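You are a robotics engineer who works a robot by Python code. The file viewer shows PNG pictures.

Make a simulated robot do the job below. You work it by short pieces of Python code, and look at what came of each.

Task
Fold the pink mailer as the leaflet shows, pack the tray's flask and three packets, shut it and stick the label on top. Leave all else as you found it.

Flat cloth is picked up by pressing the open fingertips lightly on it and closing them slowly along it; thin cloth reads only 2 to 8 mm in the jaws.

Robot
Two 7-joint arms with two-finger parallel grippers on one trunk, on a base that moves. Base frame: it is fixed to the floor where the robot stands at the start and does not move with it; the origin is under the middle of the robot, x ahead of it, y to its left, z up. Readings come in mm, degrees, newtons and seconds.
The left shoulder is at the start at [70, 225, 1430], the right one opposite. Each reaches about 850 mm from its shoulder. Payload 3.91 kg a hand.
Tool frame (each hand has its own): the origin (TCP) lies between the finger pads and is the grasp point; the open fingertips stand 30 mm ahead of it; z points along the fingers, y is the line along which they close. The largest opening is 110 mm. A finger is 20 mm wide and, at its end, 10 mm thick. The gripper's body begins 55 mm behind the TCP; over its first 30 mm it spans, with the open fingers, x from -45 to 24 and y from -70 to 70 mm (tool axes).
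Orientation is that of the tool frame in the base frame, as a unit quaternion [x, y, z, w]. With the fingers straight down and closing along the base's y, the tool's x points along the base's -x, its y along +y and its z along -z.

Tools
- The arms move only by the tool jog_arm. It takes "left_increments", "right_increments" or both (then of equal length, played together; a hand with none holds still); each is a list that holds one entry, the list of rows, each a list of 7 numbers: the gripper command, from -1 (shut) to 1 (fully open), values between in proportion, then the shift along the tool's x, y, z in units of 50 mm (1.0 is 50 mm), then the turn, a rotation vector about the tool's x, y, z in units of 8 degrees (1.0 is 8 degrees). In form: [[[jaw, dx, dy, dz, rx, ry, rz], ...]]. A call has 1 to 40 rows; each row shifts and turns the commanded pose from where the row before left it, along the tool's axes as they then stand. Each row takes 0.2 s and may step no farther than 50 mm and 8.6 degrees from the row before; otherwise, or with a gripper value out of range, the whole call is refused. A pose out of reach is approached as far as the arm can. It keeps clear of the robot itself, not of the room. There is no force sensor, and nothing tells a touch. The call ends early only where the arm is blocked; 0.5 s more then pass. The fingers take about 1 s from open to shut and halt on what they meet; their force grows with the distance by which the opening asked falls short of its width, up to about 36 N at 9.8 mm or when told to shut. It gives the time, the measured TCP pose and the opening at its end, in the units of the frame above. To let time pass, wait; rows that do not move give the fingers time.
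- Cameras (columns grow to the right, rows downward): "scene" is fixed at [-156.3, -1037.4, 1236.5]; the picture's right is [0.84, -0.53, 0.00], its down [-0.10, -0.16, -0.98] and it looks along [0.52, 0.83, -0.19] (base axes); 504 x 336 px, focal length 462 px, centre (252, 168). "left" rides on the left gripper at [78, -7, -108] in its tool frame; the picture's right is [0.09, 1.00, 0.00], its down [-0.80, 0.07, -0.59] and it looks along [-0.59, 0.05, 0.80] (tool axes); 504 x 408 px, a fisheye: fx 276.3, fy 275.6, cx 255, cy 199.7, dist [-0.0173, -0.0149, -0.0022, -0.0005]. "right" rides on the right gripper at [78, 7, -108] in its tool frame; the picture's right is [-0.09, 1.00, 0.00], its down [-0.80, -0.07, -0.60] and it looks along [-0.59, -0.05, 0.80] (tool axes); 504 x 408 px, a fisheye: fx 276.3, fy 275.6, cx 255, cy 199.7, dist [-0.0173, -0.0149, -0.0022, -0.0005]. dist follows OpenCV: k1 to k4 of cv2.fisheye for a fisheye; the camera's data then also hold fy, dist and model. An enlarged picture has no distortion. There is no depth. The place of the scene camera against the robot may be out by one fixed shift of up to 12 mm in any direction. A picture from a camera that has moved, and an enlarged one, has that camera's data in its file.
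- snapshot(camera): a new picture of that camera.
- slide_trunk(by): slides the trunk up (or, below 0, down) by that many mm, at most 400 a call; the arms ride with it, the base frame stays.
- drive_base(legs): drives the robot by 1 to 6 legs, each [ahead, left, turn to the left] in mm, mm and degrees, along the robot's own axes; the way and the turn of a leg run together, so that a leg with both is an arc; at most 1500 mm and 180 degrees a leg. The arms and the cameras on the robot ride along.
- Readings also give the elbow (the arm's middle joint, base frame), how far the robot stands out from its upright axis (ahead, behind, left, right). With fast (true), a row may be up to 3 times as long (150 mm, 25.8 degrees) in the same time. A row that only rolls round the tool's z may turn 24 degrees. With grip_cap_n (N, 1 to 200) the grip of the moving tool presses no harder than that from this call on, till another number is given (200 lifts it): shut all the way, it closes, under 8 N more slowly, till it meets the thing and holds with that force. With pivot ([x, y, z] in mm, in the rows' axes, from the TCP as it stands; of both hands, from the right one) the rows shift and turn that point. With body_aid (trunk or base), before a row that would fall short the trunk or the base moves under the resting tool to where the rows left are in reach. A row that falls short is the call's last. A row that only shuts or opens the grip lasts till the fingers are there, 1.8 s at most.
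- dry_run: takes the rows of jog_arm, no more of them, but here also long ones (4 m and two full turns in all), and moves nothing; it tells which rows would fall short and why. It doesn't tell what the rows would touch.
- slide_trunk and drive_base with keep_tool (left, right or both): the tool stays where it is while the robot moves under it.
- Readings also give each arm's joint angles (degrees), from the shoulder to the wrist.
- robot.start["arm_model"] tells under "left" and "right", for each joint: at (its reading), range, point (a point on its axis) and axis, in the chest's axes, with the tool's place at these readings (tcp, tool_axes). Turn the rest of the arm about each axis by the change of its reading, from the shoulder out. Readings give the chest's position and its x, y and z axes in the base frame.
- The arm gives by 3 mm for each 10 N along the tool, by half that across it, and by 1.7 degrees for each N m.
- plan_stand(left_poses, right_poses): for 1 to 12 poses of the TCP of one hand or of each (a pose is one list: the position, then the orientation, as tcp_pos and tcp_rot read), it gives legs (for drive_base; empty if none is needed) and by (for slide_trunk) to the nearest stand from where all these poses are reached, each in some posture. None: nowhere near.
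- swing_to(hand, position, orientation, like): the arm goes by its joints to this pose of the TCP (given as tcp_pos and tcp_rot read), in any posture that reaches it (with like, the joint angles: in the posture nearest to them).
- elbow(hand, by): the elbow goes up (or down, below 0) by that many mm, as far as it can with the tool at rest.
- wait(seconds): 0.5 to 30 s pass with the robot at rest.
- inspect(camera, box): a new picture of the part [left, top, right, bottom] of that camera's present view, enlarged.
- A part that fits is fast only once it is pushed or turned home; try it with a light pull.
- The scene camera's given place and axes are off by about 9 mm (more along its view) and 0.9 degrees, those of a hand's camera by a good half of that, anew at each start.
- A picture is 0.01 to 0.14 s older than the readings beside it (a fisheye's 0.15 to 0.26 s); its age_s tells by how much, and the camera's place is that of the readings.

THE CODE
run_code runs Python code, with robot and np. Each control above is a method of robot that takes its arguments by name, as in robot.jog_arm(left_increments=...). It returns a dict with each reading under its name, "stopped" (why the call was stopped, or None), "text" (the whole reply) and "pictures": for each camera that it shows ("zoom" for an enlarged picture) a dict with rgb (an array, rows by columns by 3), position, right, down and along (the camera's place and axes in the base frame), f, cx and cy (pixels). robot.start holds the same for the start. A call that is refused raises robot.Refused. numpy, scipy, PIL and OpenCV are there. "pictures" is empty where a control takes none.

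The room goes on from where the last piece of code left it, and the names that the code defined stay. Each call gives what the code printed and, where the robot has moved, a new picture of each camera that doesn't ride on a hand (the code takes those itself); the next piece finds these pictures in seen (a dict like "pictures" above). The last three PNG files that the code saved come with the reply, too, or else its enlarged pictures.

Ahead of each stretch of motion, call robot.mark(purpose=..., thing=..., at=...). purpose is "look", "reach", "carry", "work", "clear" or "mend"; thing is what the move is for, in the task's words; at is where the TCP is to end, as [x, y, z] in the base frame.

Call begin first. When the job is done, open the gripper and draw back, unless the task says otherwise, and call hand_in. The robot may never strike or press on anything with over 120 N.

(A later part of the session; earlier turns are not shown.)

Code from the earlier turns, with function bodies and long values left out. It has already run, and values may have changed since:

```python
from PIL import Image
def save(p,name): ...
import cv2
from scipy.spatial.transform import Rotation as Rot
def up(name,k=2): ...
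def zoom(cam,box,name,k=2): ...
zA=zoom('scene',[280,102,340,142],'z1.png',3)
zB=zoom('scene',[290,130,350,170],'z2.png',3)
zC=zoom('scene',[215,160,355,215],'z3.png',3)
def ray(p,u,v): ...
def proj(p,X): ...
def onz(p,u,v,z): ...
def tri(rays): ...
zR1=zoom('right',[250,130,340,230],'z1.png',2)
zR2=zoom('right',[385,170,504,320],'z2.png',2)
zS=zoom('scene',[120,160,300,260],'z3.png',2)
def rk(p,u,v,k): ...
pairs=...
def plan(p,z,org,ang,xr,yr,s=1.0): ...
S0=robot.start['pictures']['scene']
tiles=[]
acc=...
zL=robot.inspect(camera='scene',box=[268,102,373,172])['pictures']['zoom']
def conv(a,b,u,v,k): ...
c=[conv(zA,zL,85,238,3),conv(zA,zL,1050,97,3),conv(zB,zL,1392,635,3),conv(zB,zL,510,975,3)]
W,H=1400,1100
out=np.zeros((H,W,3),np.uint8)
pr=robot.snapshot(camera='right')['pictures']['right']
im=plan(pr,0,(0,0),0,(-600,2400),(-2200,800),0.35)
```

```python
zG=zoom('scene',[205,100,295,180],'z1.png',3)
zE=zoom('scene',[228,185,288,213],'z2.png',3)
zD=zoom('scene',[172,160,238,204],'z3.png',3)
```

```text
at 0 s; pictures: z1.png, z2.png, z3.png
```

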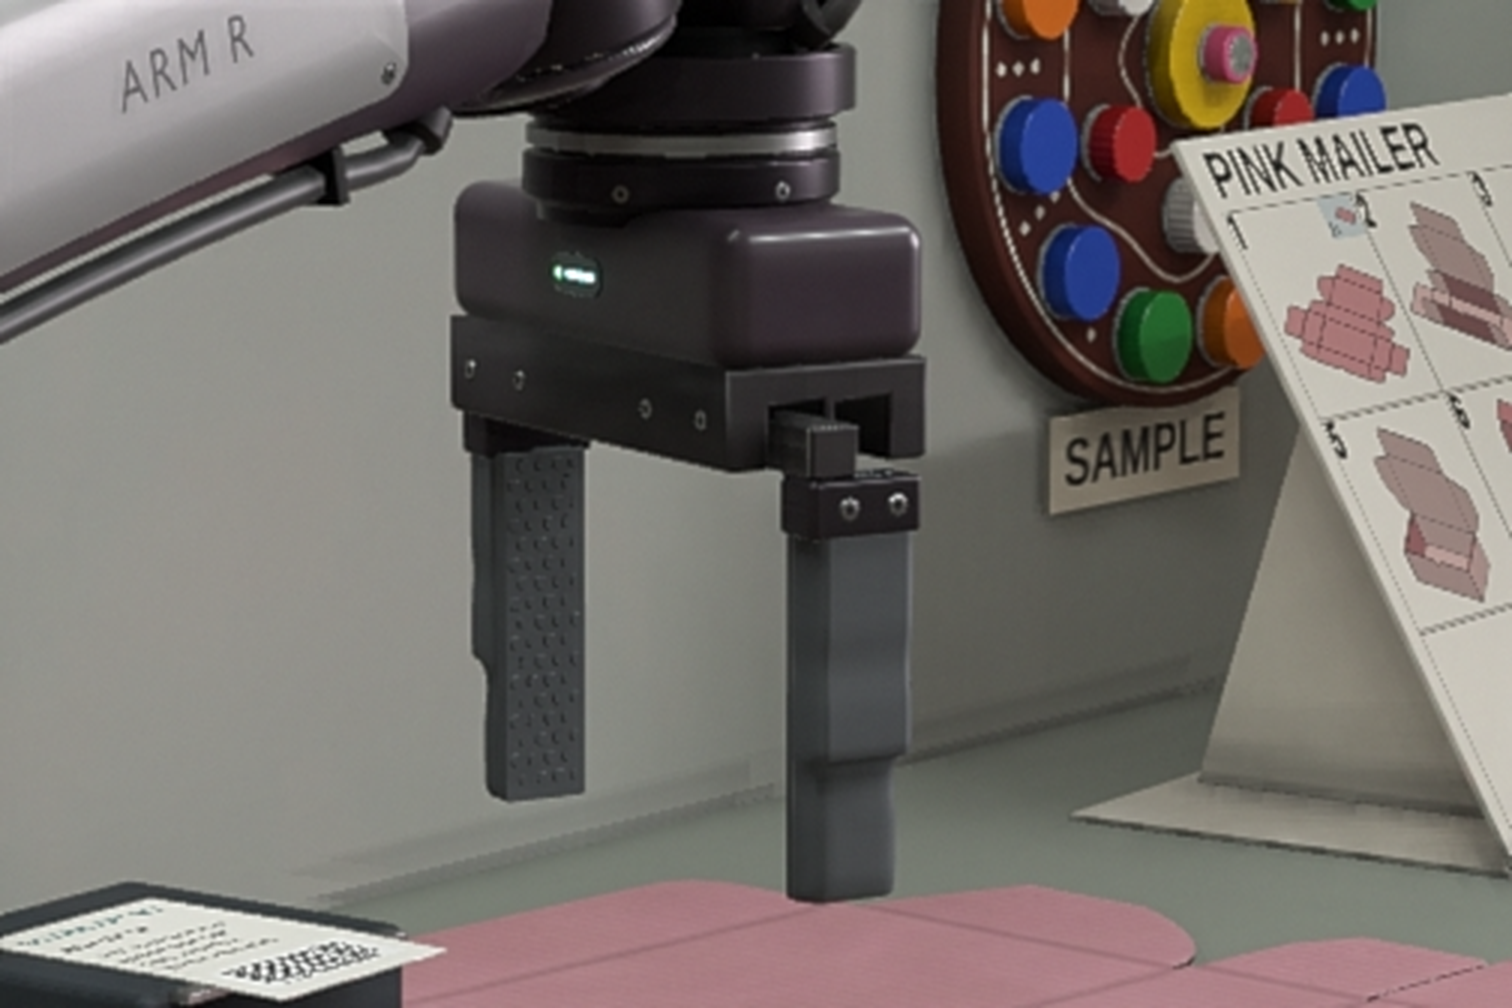

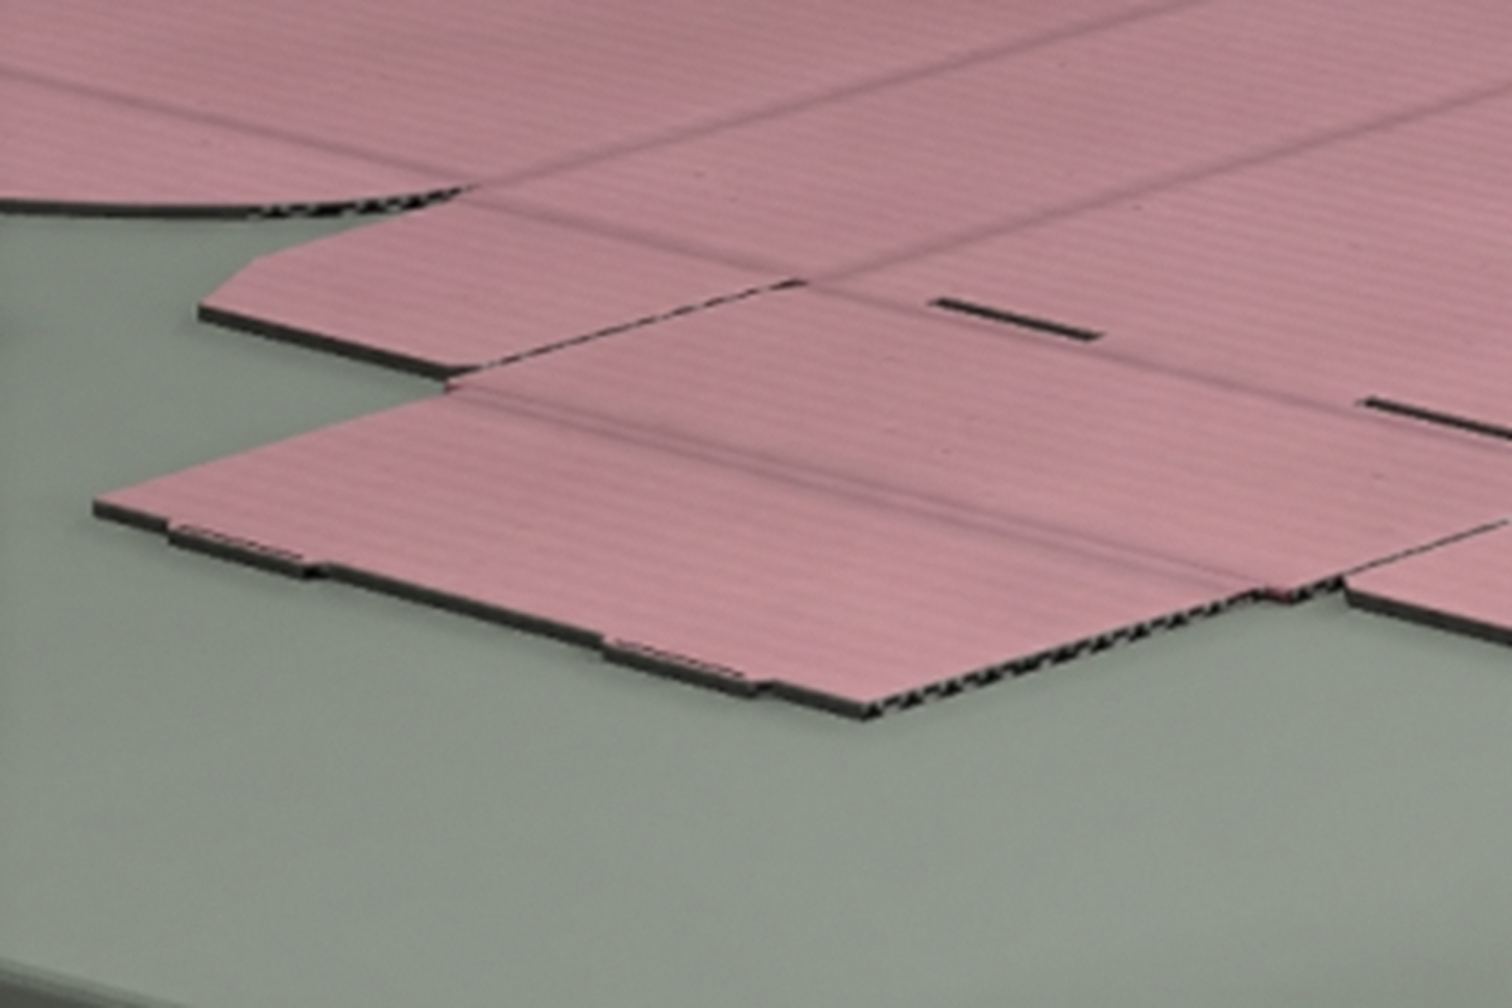

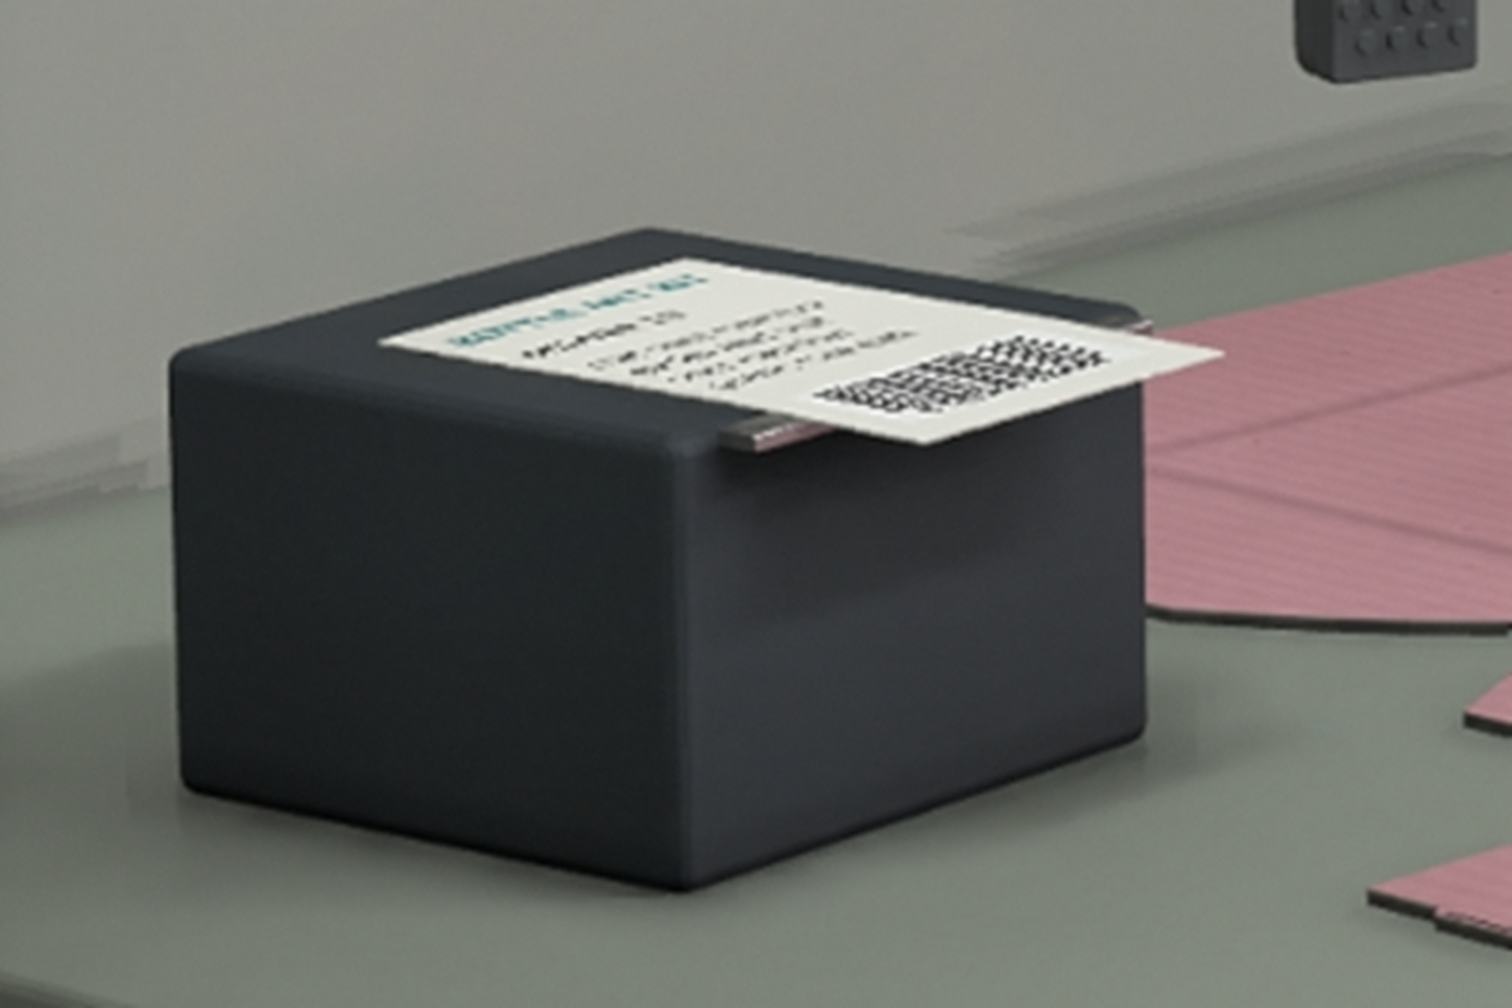

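```python
from scipy.optimize import least_squares
AM=robot.start['arm_model']
ST=dict(robot.start)
def fk_chest(h,q):
    m=AM[h]; R=np.eye(3); t=np.zeros(3); pts=[];axs=[]
    for i in range(7):
        p=np.array(m['point'][i]); a=np.array(m['axis'][i]); a=a/np.linalg.norm(a)
        pts.append(R@p+t); axs.append(R@a)
        Ri=Rot.from_rotvec(a*np.radians(q[i]-m['at'][i])).as_matrix()
        t=R@(p-Ri@p)+t; R=R@Ri
    return R@np.array(m['tcp'])+t, R@np.array(m['tool_axes']).T, np.array(pts), np.array(axs)
def chest(st=None):
    st=st or ST
    A=np.array(st['chest axes']).T
    u,s,vt=np.linalg.svd(A); return np.array(st['chest position'],float),u@vt
def fk(h,q,ch=None):
    c,A=ch or chest(); p,R,pts,axs=fk_chest(h,q)
    return A@p+c,A@R,pts@A.T+c,axs@A.T
def ik(h,P,Rm,q0,ch=None,it=60,margin=3,qn=None):
    q=np.array(q0,float); lo,hi=np.array(AM[h]['range']).T
    for i in range(it):
        p,R,pts,axs=fk(h,q,ch)
        e=np.r_[P-p,200*Rot.from_matrix(Rm@R.T).as_rotvec()]
        if np.linalg.norm(e)<0.2: break
        J=np.vstack([np.cross(axs,p-pts).T,200*axs.T])*np.pi/180
        w=np.ones(7)
        for k in range(3):
            Jw=J*w; dq=w*(Jw.T@np.linalg.solve(Jw@Jw.T+0.05*np.eye(6),e))
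            bad=((q+dq>hi-margin)&(dq>0))|((q+dq<lo+margin)&(dq<0))
            if not (bad&(w>0.1)).any(): break
            w[bad]=0.02
        dq*=min(1,15/max(np.abs(dq).max(),1e-9))
        q=np.clip(q+dq,lo+margin,hi-margin)
    return q,float(np.linalg.norm(e))
for h in ['left','right']:
    p,R,pts,axs=fk(h,ST[h+'_joint angles']); print(p,ST[h+'_tcp_pos']); print(pts.round())
# blank outline from the scene zoom
pts={'FL':(838,617),'FR':(1254,485),'BR':(905,414),'BL':(480,534),'frontTopL':(1032,657),'frontTopR':(1425,522),'lidHL':(340,491),'lidHR':(753,386),'inLb':(181,629),'inLf':(513,712),'inRb':(1150,353),'inRf':(1460,411),'earFL':(718,661),'earBL':(226,544),'lidTopR':(435,334)}
B={k:onz(zC,(u+.5)/3-.5,(v+.5)/3-.5,807) for k,(u,v) in pts.items()}
c0=(B['FL']+B['FR']+B['BR']+B['BL'])/4; du=(B['FR']+B['BR']-B['FL']-B['BL']); ang=np.degrees(np.arctan2(du[1],du[0])); dv=(B['BL']+B['BR']-B['FL']-B['FR']); print(c0,ang,np.degrees(np.arctan2(dv[1],dv[0])))
Rb=Rot.from_euler('z',ang,degrees=True).as_matrix()
for k in B: print(k,((B[k]-c0)@Rb).round(1))
e1=onz(zS,895/2,452/2,805); e2=onz(zC,1511/3,598/3,805); e0=onz(zC,700/3,972/3,805); print(e0,e1,e2,np.degrees(np.arctan2(*(e2-e0)[1::-1])))
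```

```text
[337.37369609 364.0719126  952.6151268 ] [338.9, 363.6, 950.0]
[[  71.  156. 1430.]
 [  71.  226. 1430.]
 [  48.  219. 1344.]
 [  14.  210. 1136.]
 [ 279.  317. 1137.]
 [ 337.  364. 1143.]
 [ 337.  364. 1088.]]
[ 440.69189467  -30.3764643  1022.2926073 ] [441.3, -30.5, 1020.7]
[[  71. -154. 1430.]
 [  71. -224. 1430.]
 [  83. -218. 1341.]
 [ 129. -196. 1137.]
 [ 376.  -62. 1193.]
 [ 441.  -30. 1212.]
 [ 441.  -30. 1157.]]
[939.88162213 370.19111087 807.        ] 16.289057511560518 102.47924703552906
FL [-134.3  -82.7    0. ]
FR [123.2 -84.7   0. ]
BR [136.8  84.7   0. ]
BL [-125.7   82.7    0. ]
frontTopL [-133.5 -160.3    0. ]
frontTopR [ 114.1 -162.2    0. ]
lidHL [-109.5  164.8    0. ]
lidHR [138.8 162.1   0. ]
inLb [-291.3   72.     0. ]
inLf [-294.9  -75.4    0. ]
inRb [301.5  76.8   0. ]
inRf [287.5 -78.    0. ]
earFL [-205.   -86.6    0. ]
earBL [-196.6  140.8    0. ]
lidTopR [132.7 328.5   0. ]
[585.03112557 -14.75962277 805.        ] [585.65015649 -13.9343949  805.        ] [1047.94315276  155.11240611  805.        ] 20.151316767966264
at 0 s; pictures: none, as the robot has not moved
```

```python
LOG=[]
def upd(r,show=True):
    global ST
    for k,v in r.items():
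        if k not in('pictures','text'): ST[k]=v
    if r.get('stopped'): print('STOPPED:',r['stopped'])
    return r
def arc_leg(goal,frac=1.0):
    x,y,h=ST['robot x, y, heading']; th=np.radians(goal[2]-h)
    d=Rot.from_euler('z',-h,degrees=True).apply([goal[0]-x,goal[1]-y,0])[:2]
    if abs(th)>1e-4:
        V=np.array([[np.sin(th),-(1-np.cos(th))],[1-np.cos(th),np.sin(th)]])/th
        d=np.linalg.solve(V,d)
    return [float(d[0]*frac),float(d[1]*frac),float(np.degrees(th)*frac)]
ta=np.radians(19.7); Tc=np.array([587,-8.]); tu=np.array([np.cos(ta),np.sin(ta)]); tv=np.array([-np.sin(ta),np.cos(ta)])
g=Tc+460*tu-330*tv; GOAL=[g[0],g[1],109.7]; print(GOAL)
leg=arc_leg(GOAL,0.35); print(leg)
robot.mark(purpose='reach',thing='pink mailer',at=[930,330,1000])
r=upd(robot.drive_base(legs=[leg])); print(r['text'])
th=np.radians(leg[2]); V=np.array([[np.sin(th),-(1-np.cos(th))],[1-np.cos(th),np.sin(th)]])/th; print('if twist',V@leg[:2])
CAL=[]
def grab(tag,cams=('left','right')):
    d={'tag':tag,'st':{k:v for k,v in ST.items() if k not in('pictures','arm_model','text')}}
    for c in cams: d[c]=robot.snapshot(camera=c)['pictures'][c]
    CAL.append(d); return d
d=grab('drive1'); Image.fromarray(np.hstack([d['left']['rgb'],d['right']['rgb']]).astype(np.uint8)).save('z1.png')
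```

```text
[np.float64(1131.3178858931544), np.float64(-163.62146091335478), 109.7]
[212.31687640661042, -418.1845113543508, 38.43]
clock: 3.3
left_tcp_pos: [370.8, 180.7, 952.0]
left_tcp_rot: [-0.33, 0.944, -0.002, -0.002]
left_grip_width: 110.4
left_joint angles: [-14.3, -4.4, 21.7, 109.2, 16.8, -94.5, -38.9]
left_elbow: [210.4, -142.7, 1135.0]
right_tcp_pos: [698.1, -64.0, 1020.1]
right_tcp_rot: [-0.331, 0.944, -0.002, -0.001]
right_grip_width: 109.8
right_joint angles: [8.0, -3.6, -28.1, 96.5, 2.0, -105.2, 26.4]
right_elbow: [556.9, -386.6, 1137.7]
trunk travel left (down, up): [-925.0, 15.0]
robot x, y, heading: [332.4, -313.4, 38.9]
stands out: [493.0, 265.0, 434.0, 284.0]
chest position: [335.7, -313.0, 1430.5]
chest axes: [[0.7815, 0.6239, -0.003], [-0.6239, 0.7815, -0.0003], [0.0021, 0.0021, 1.0]]
if twist [ 331.81659997 -318.95297503]
at 3 s; pictures: scene, z1.png
```

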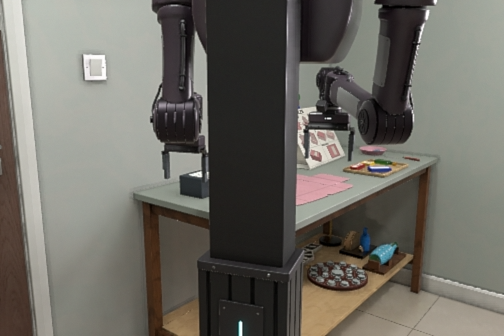

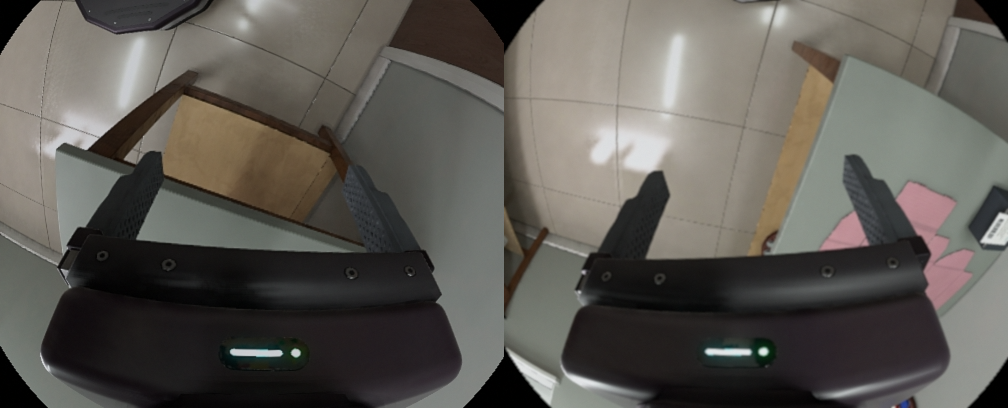

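```python
def tcp(h,st=None):
    st=st or ST
    return np.array(st[h+'_tcp_pos'],float),Rot.from_quat(st[h+'_tcp_rot']).as_matrix()
def scene_at(X,wpx=84):
    u,v=proj(S0,X); w=wpx/2; hh=w*2/3
    u=np.clip(u,w,504-w); v=np.clip(v,hh,336-hh)
    return robot.inspect(camera='scene',box=[int(u-w),int(v-hh),int(u+w),int(v+hh)])['pictures']['zoom']
CAL[-1]['sceneR']=scene_at(tcp('right')[0]); CAL[-1]['sceneL']=scene_at(tcp('left')[0])
CAL[-1]['zR']=robot.inspect(camera='right',box=[310,150,490,330])['pictures']['zoom']
leg=arc_leg(GOAL); print(leg)
r=upd(robot.drive_base(legs=[leg])); print(r['text'])
d=grab('stand'); Image.fromarray(np.hstack([d['left']['rgb'],d['right']['rgb']]).astype(np.uint8)).save('z1.png'); up('z1.png',2)
```

```text
[384.37010908488173, -777.0865012299149, 70.80000000000001]
clock: 8.4
left_tcp_pos: [710.6, 20.4, 951.2]
left_tcp_rot: [0.808, -0.589, 0.002, -0.001]
left_grip_width: 110.4
left_joint angles: [-14.3, -4.4, 21.8, 109.2, 16.8, -94.5, -38.9]
left_elbow: [957.0, -242.3, 1130.3]
right_tcp_pos: [1056.3, 239.6, 1021.1]
right_tcp_rot: [0.808, -0.59, 0.001, -0.001]
right_grip_width: 109.8
right_joint angles: [8.0, -3.6, -28.1, 96.5, 2.0, -105.2, 26.4]
right_elbow: [1308.0, -8.4, 1137.9]
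trunk travel left (down, up): [-925.0, 15.0]
robot x, y, heading: [1158.0, -191.3, 107.5]
stands out: [493.0, 265.0, 434.0, 284.0]
chest position: [1159.7, -189.8, 1430.8]
chest axes: [[-0.3033, 0.9529, -0.0028], [-0.9529, -0.3033, -0.0007], [-0.0015, 0.0024, 1.0]]
cut short: leg 1
at 8 s; pictures: scene
```

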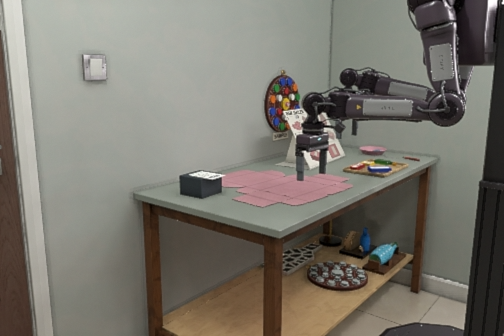

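```python
print({k:v for k,v in r.items() if k not in ('pictures','text')})
d=CAL[-1]; Image.fromarray(np.hstack([d['left']['rgb'],d['right']['rgb']]).astype(np.uint8)).resize((1512,612),Image.LANCZOS).save('z1.png')
z=zoom('scene',[330,250,504,336],'z2.png',2)
z=zoom('right',[130,0,380,150],'z3.png',2)
```

```text
{'stopped': None, 'clock': 8.4, 'left_tcp_pos': [710.6, 20.4, 951.2], 'left_tcp_rot': [0.808, -0.589, 0.002, -0.001], 'left_grip_width': 110.4, 'left_joint angles': [-14.3, -4.4, 21.8, 109.2, 16.8, -94.5, -38.9], 'left_elbow': [957.0, -242.3, 1130.3], 'right_tcp_pos': [1056.3, 239.6, 1021.1], 'right_tcp_rot': [0.808, -0.59, 0.001, -0.001], 'right_grip_width': 109.8, 'right_joint angles': [8.0, -3.6, -28.1, 96.5, 2.0, -105.2, 26.4], 'right_elbow': [1308.0, -8.4, 1137.9], 'trunk travel left (down, up)': [-925.0, 15.0], 'robot x, y, heading': [1158.0, -191.3, 107.5], 'stands out': [493.0, 265.0, 434.0, 284.0], 'chest position': [1159.7, -189.8, 1430.8], 'chest axes': [[-0.3033, 0.9529, -0.0028], [-0.9529, -0.3033, -0.0007], [-0.0015, 0.0024, 1.0]], 'cut short': 'leg 1'}
at 8 s; pictures: z1.png, z2.png, z3.png
```

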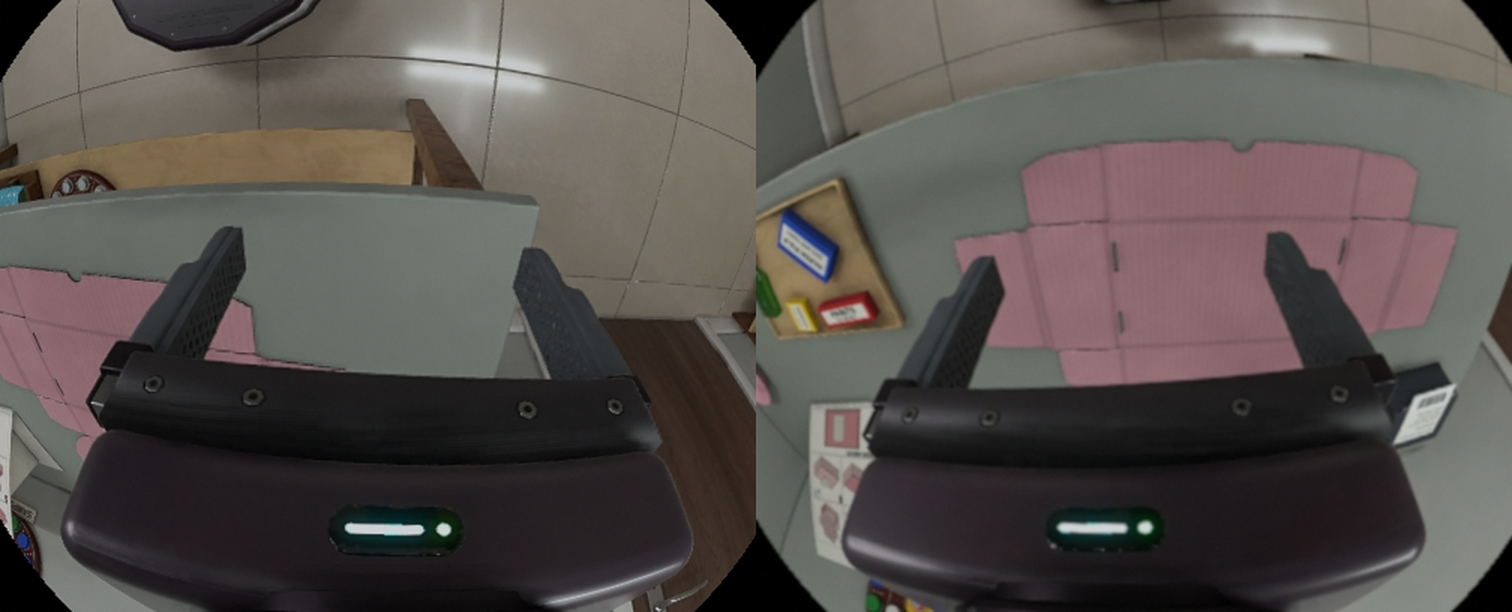

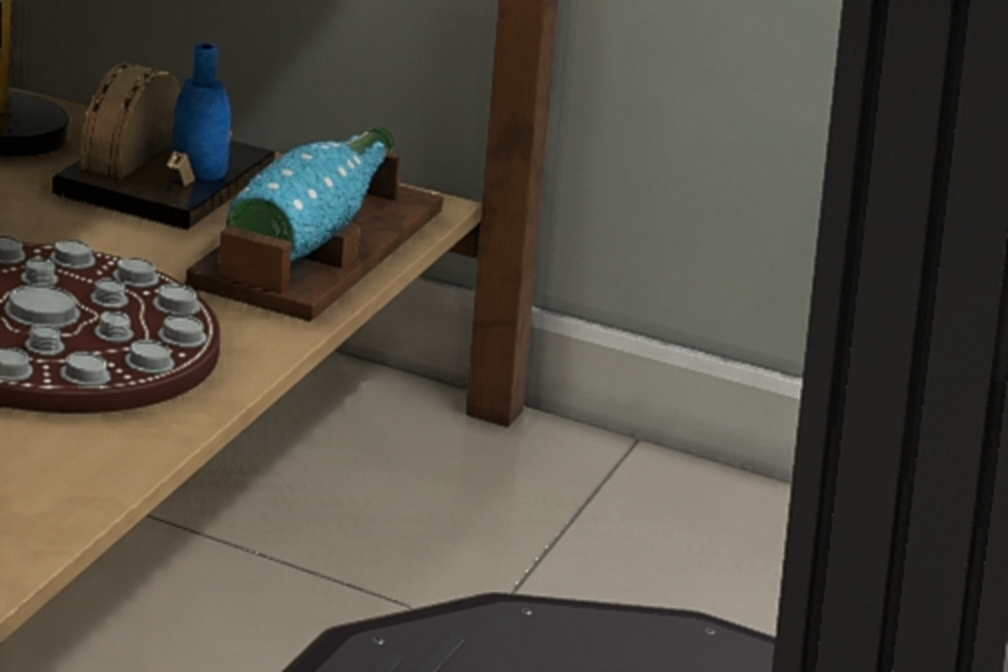

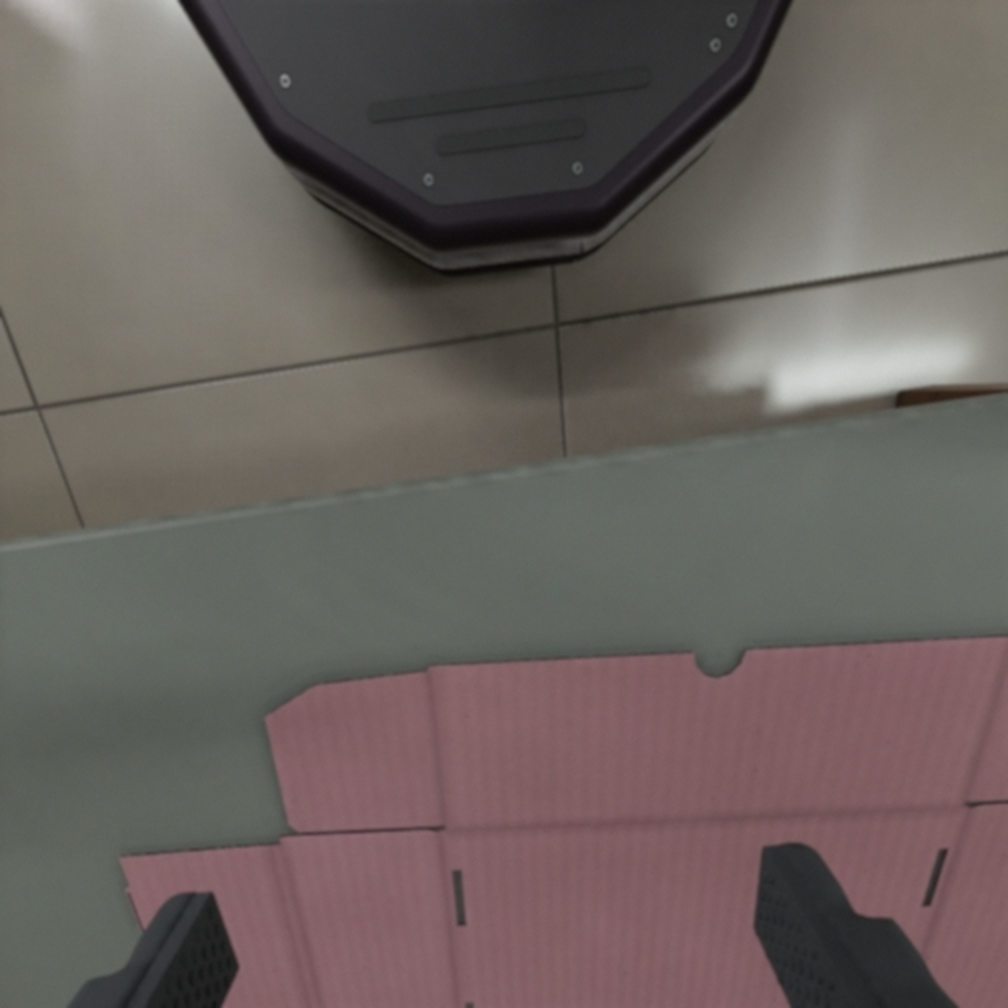

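```python
d=CAL[-1]
d['zR_a']=zoom('right',[120,80,310,270],'z1.png',2)
d['zR_b']=zoom('right',[300,80,490,270],'z2.png',2)
d['zL_a']=zoom('left',[0,150,200,330],'z3.png',2)
d['sceneR']=scene_at(tcp('right')[0]); d['sceneL']=scene_at(tcp('left')[0])
```

```text
at 8 s; pictures: z1.png, z2.png, z3.png
```

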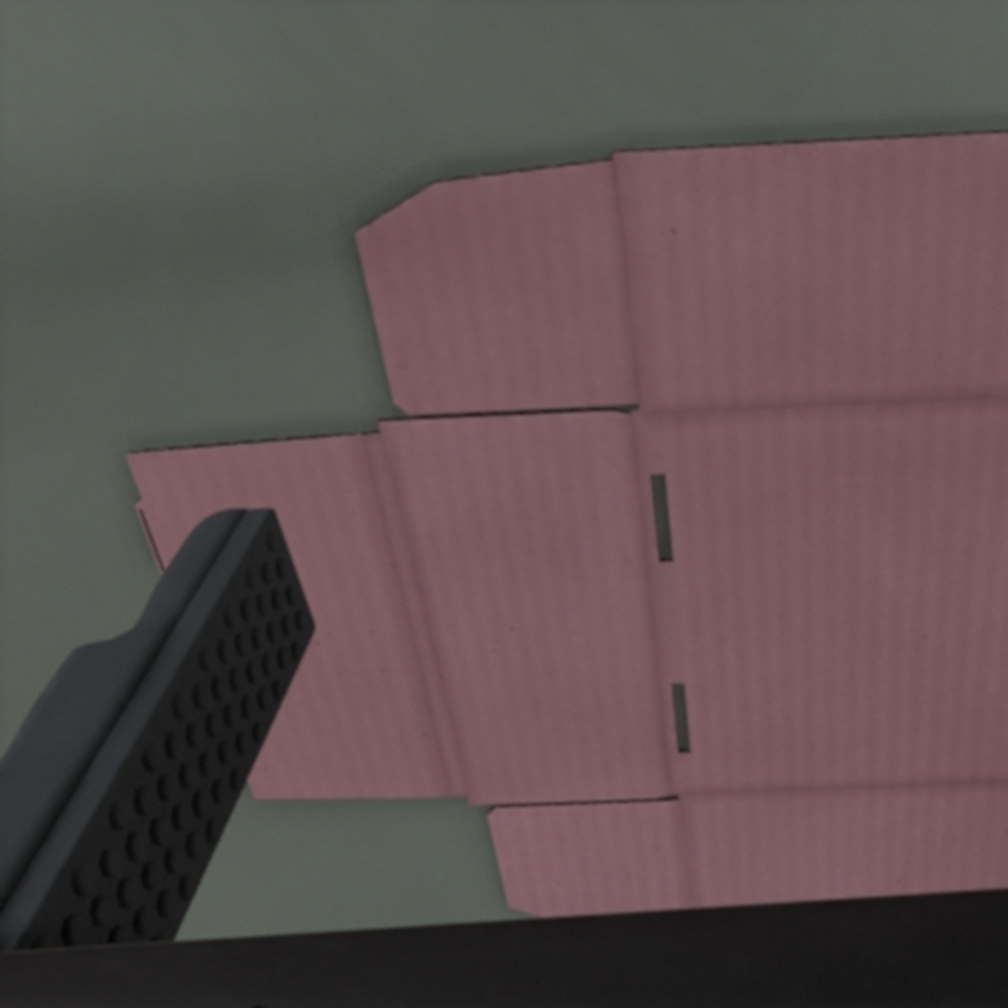

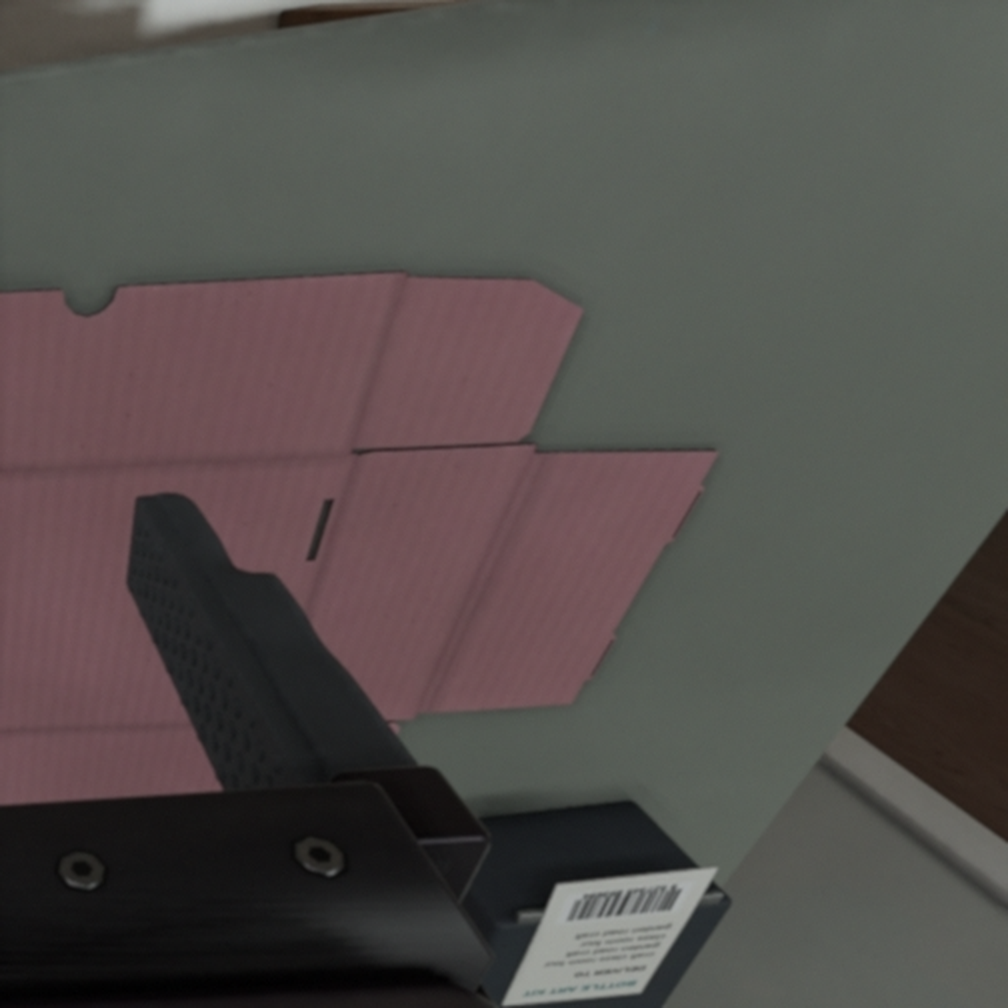

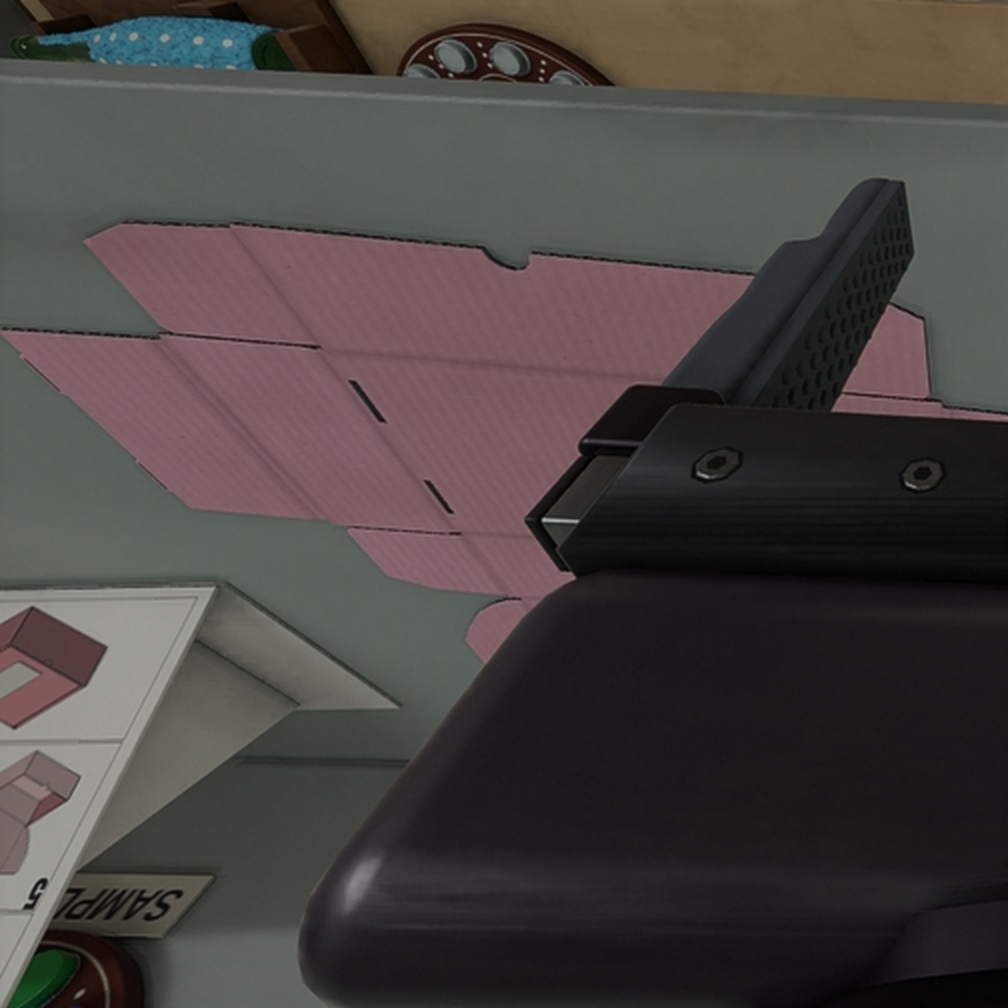

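```python
def show(p,name,k=2):
    save(p,name); up(name,k)
def mosaic(ps,name,k=1,cols=2):
    ims=[np.asarray(p['rgb'] if isinstance(p,dict) else p).astype(np.uint8) for p in ps]
    ims=[cv2.resize(i,None,fx=k,fy=k,interpolation=cv2.INTER_CUBIC) for i in ims]
    H=max(i.shape[0] for i in ims); W=max(i.shape[1] for i in ims); rows=(len(ims)+cols-1)//cols
    o=np.zeros((H*rows,W*cols,3),np.uint8)
    for j,i in enumerate(ims): o[j//cols*H:j//cols*H+i.shape[0],j%cols*W:j%cols*W+i.shape[1]]=i
    Image.fromarray(o).save(name)
show(CAL[0]['zR'],'z1.png',2)
mosaic([CAL[0]['sceneR'],CAL[0]['sceneL'],CAL[1]['sceneR'],CAL[1]['sceneL']],'z2.png',1.5)
fz={}
for h in ['left','right']:
    fz[h+'a']=robot.inspect(camera=h,box=[110,135,190,215])['pictures']['zoom']; fz[h+'b']=robot.inspect(camera=h,box=[320,135,400,215])['pictures']['zoom']
ims=[]
for k,p in fz.items():
    h=k[:-1]; P,R=tcp(h); im=np.asarray(p['rgb']).astype(np.uint8).copy(); s=-1 if k[-1]=='a' else 1; w=ST[h+'_grip_width']/2
    for x in(-10,10):
        for y in (w,w+10):
            q=proj(p,P+R@np.array([x,s*y,30])); cv2.circle(im,tuple(np.round(q).astype(int)),3,(255,0,0),1); print(k,x,y,q.round(1))
    ims.append(im)
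mosaic(ims,'z3.png',1)
```

```text
lefta -10 55.2 [360.8 268.3]
lefta -10 65.2 [271.3 261.8]
lefta 10 55.2 [339.  105.8]
lefta 10 65.2 [242.2  98.2]
leftb -10 55.2 [129.2 337. ]
leftb -10 65.2 [212. 343.]
leftb 10 55.2 [180.9 185.9]
leftb 10 65.2 [269.8 192.8]
righta -10 54.9 [386.3 322.2]
righta -10 64.9 [303.5 328.7]
righta 10 54.9 [335.  170.2]
righta 10 64.9 [246.1 177.7]
rightb -10 54.9 [148.2 249. ]
rightb -10 64.9 [237.5 242.1]
rightb 10 54.9 [169.8  85.4]
rightb 10 64.9 [266.3  77.3]
at 8 s; pictures: z1.png, z2.png, z3.png
```

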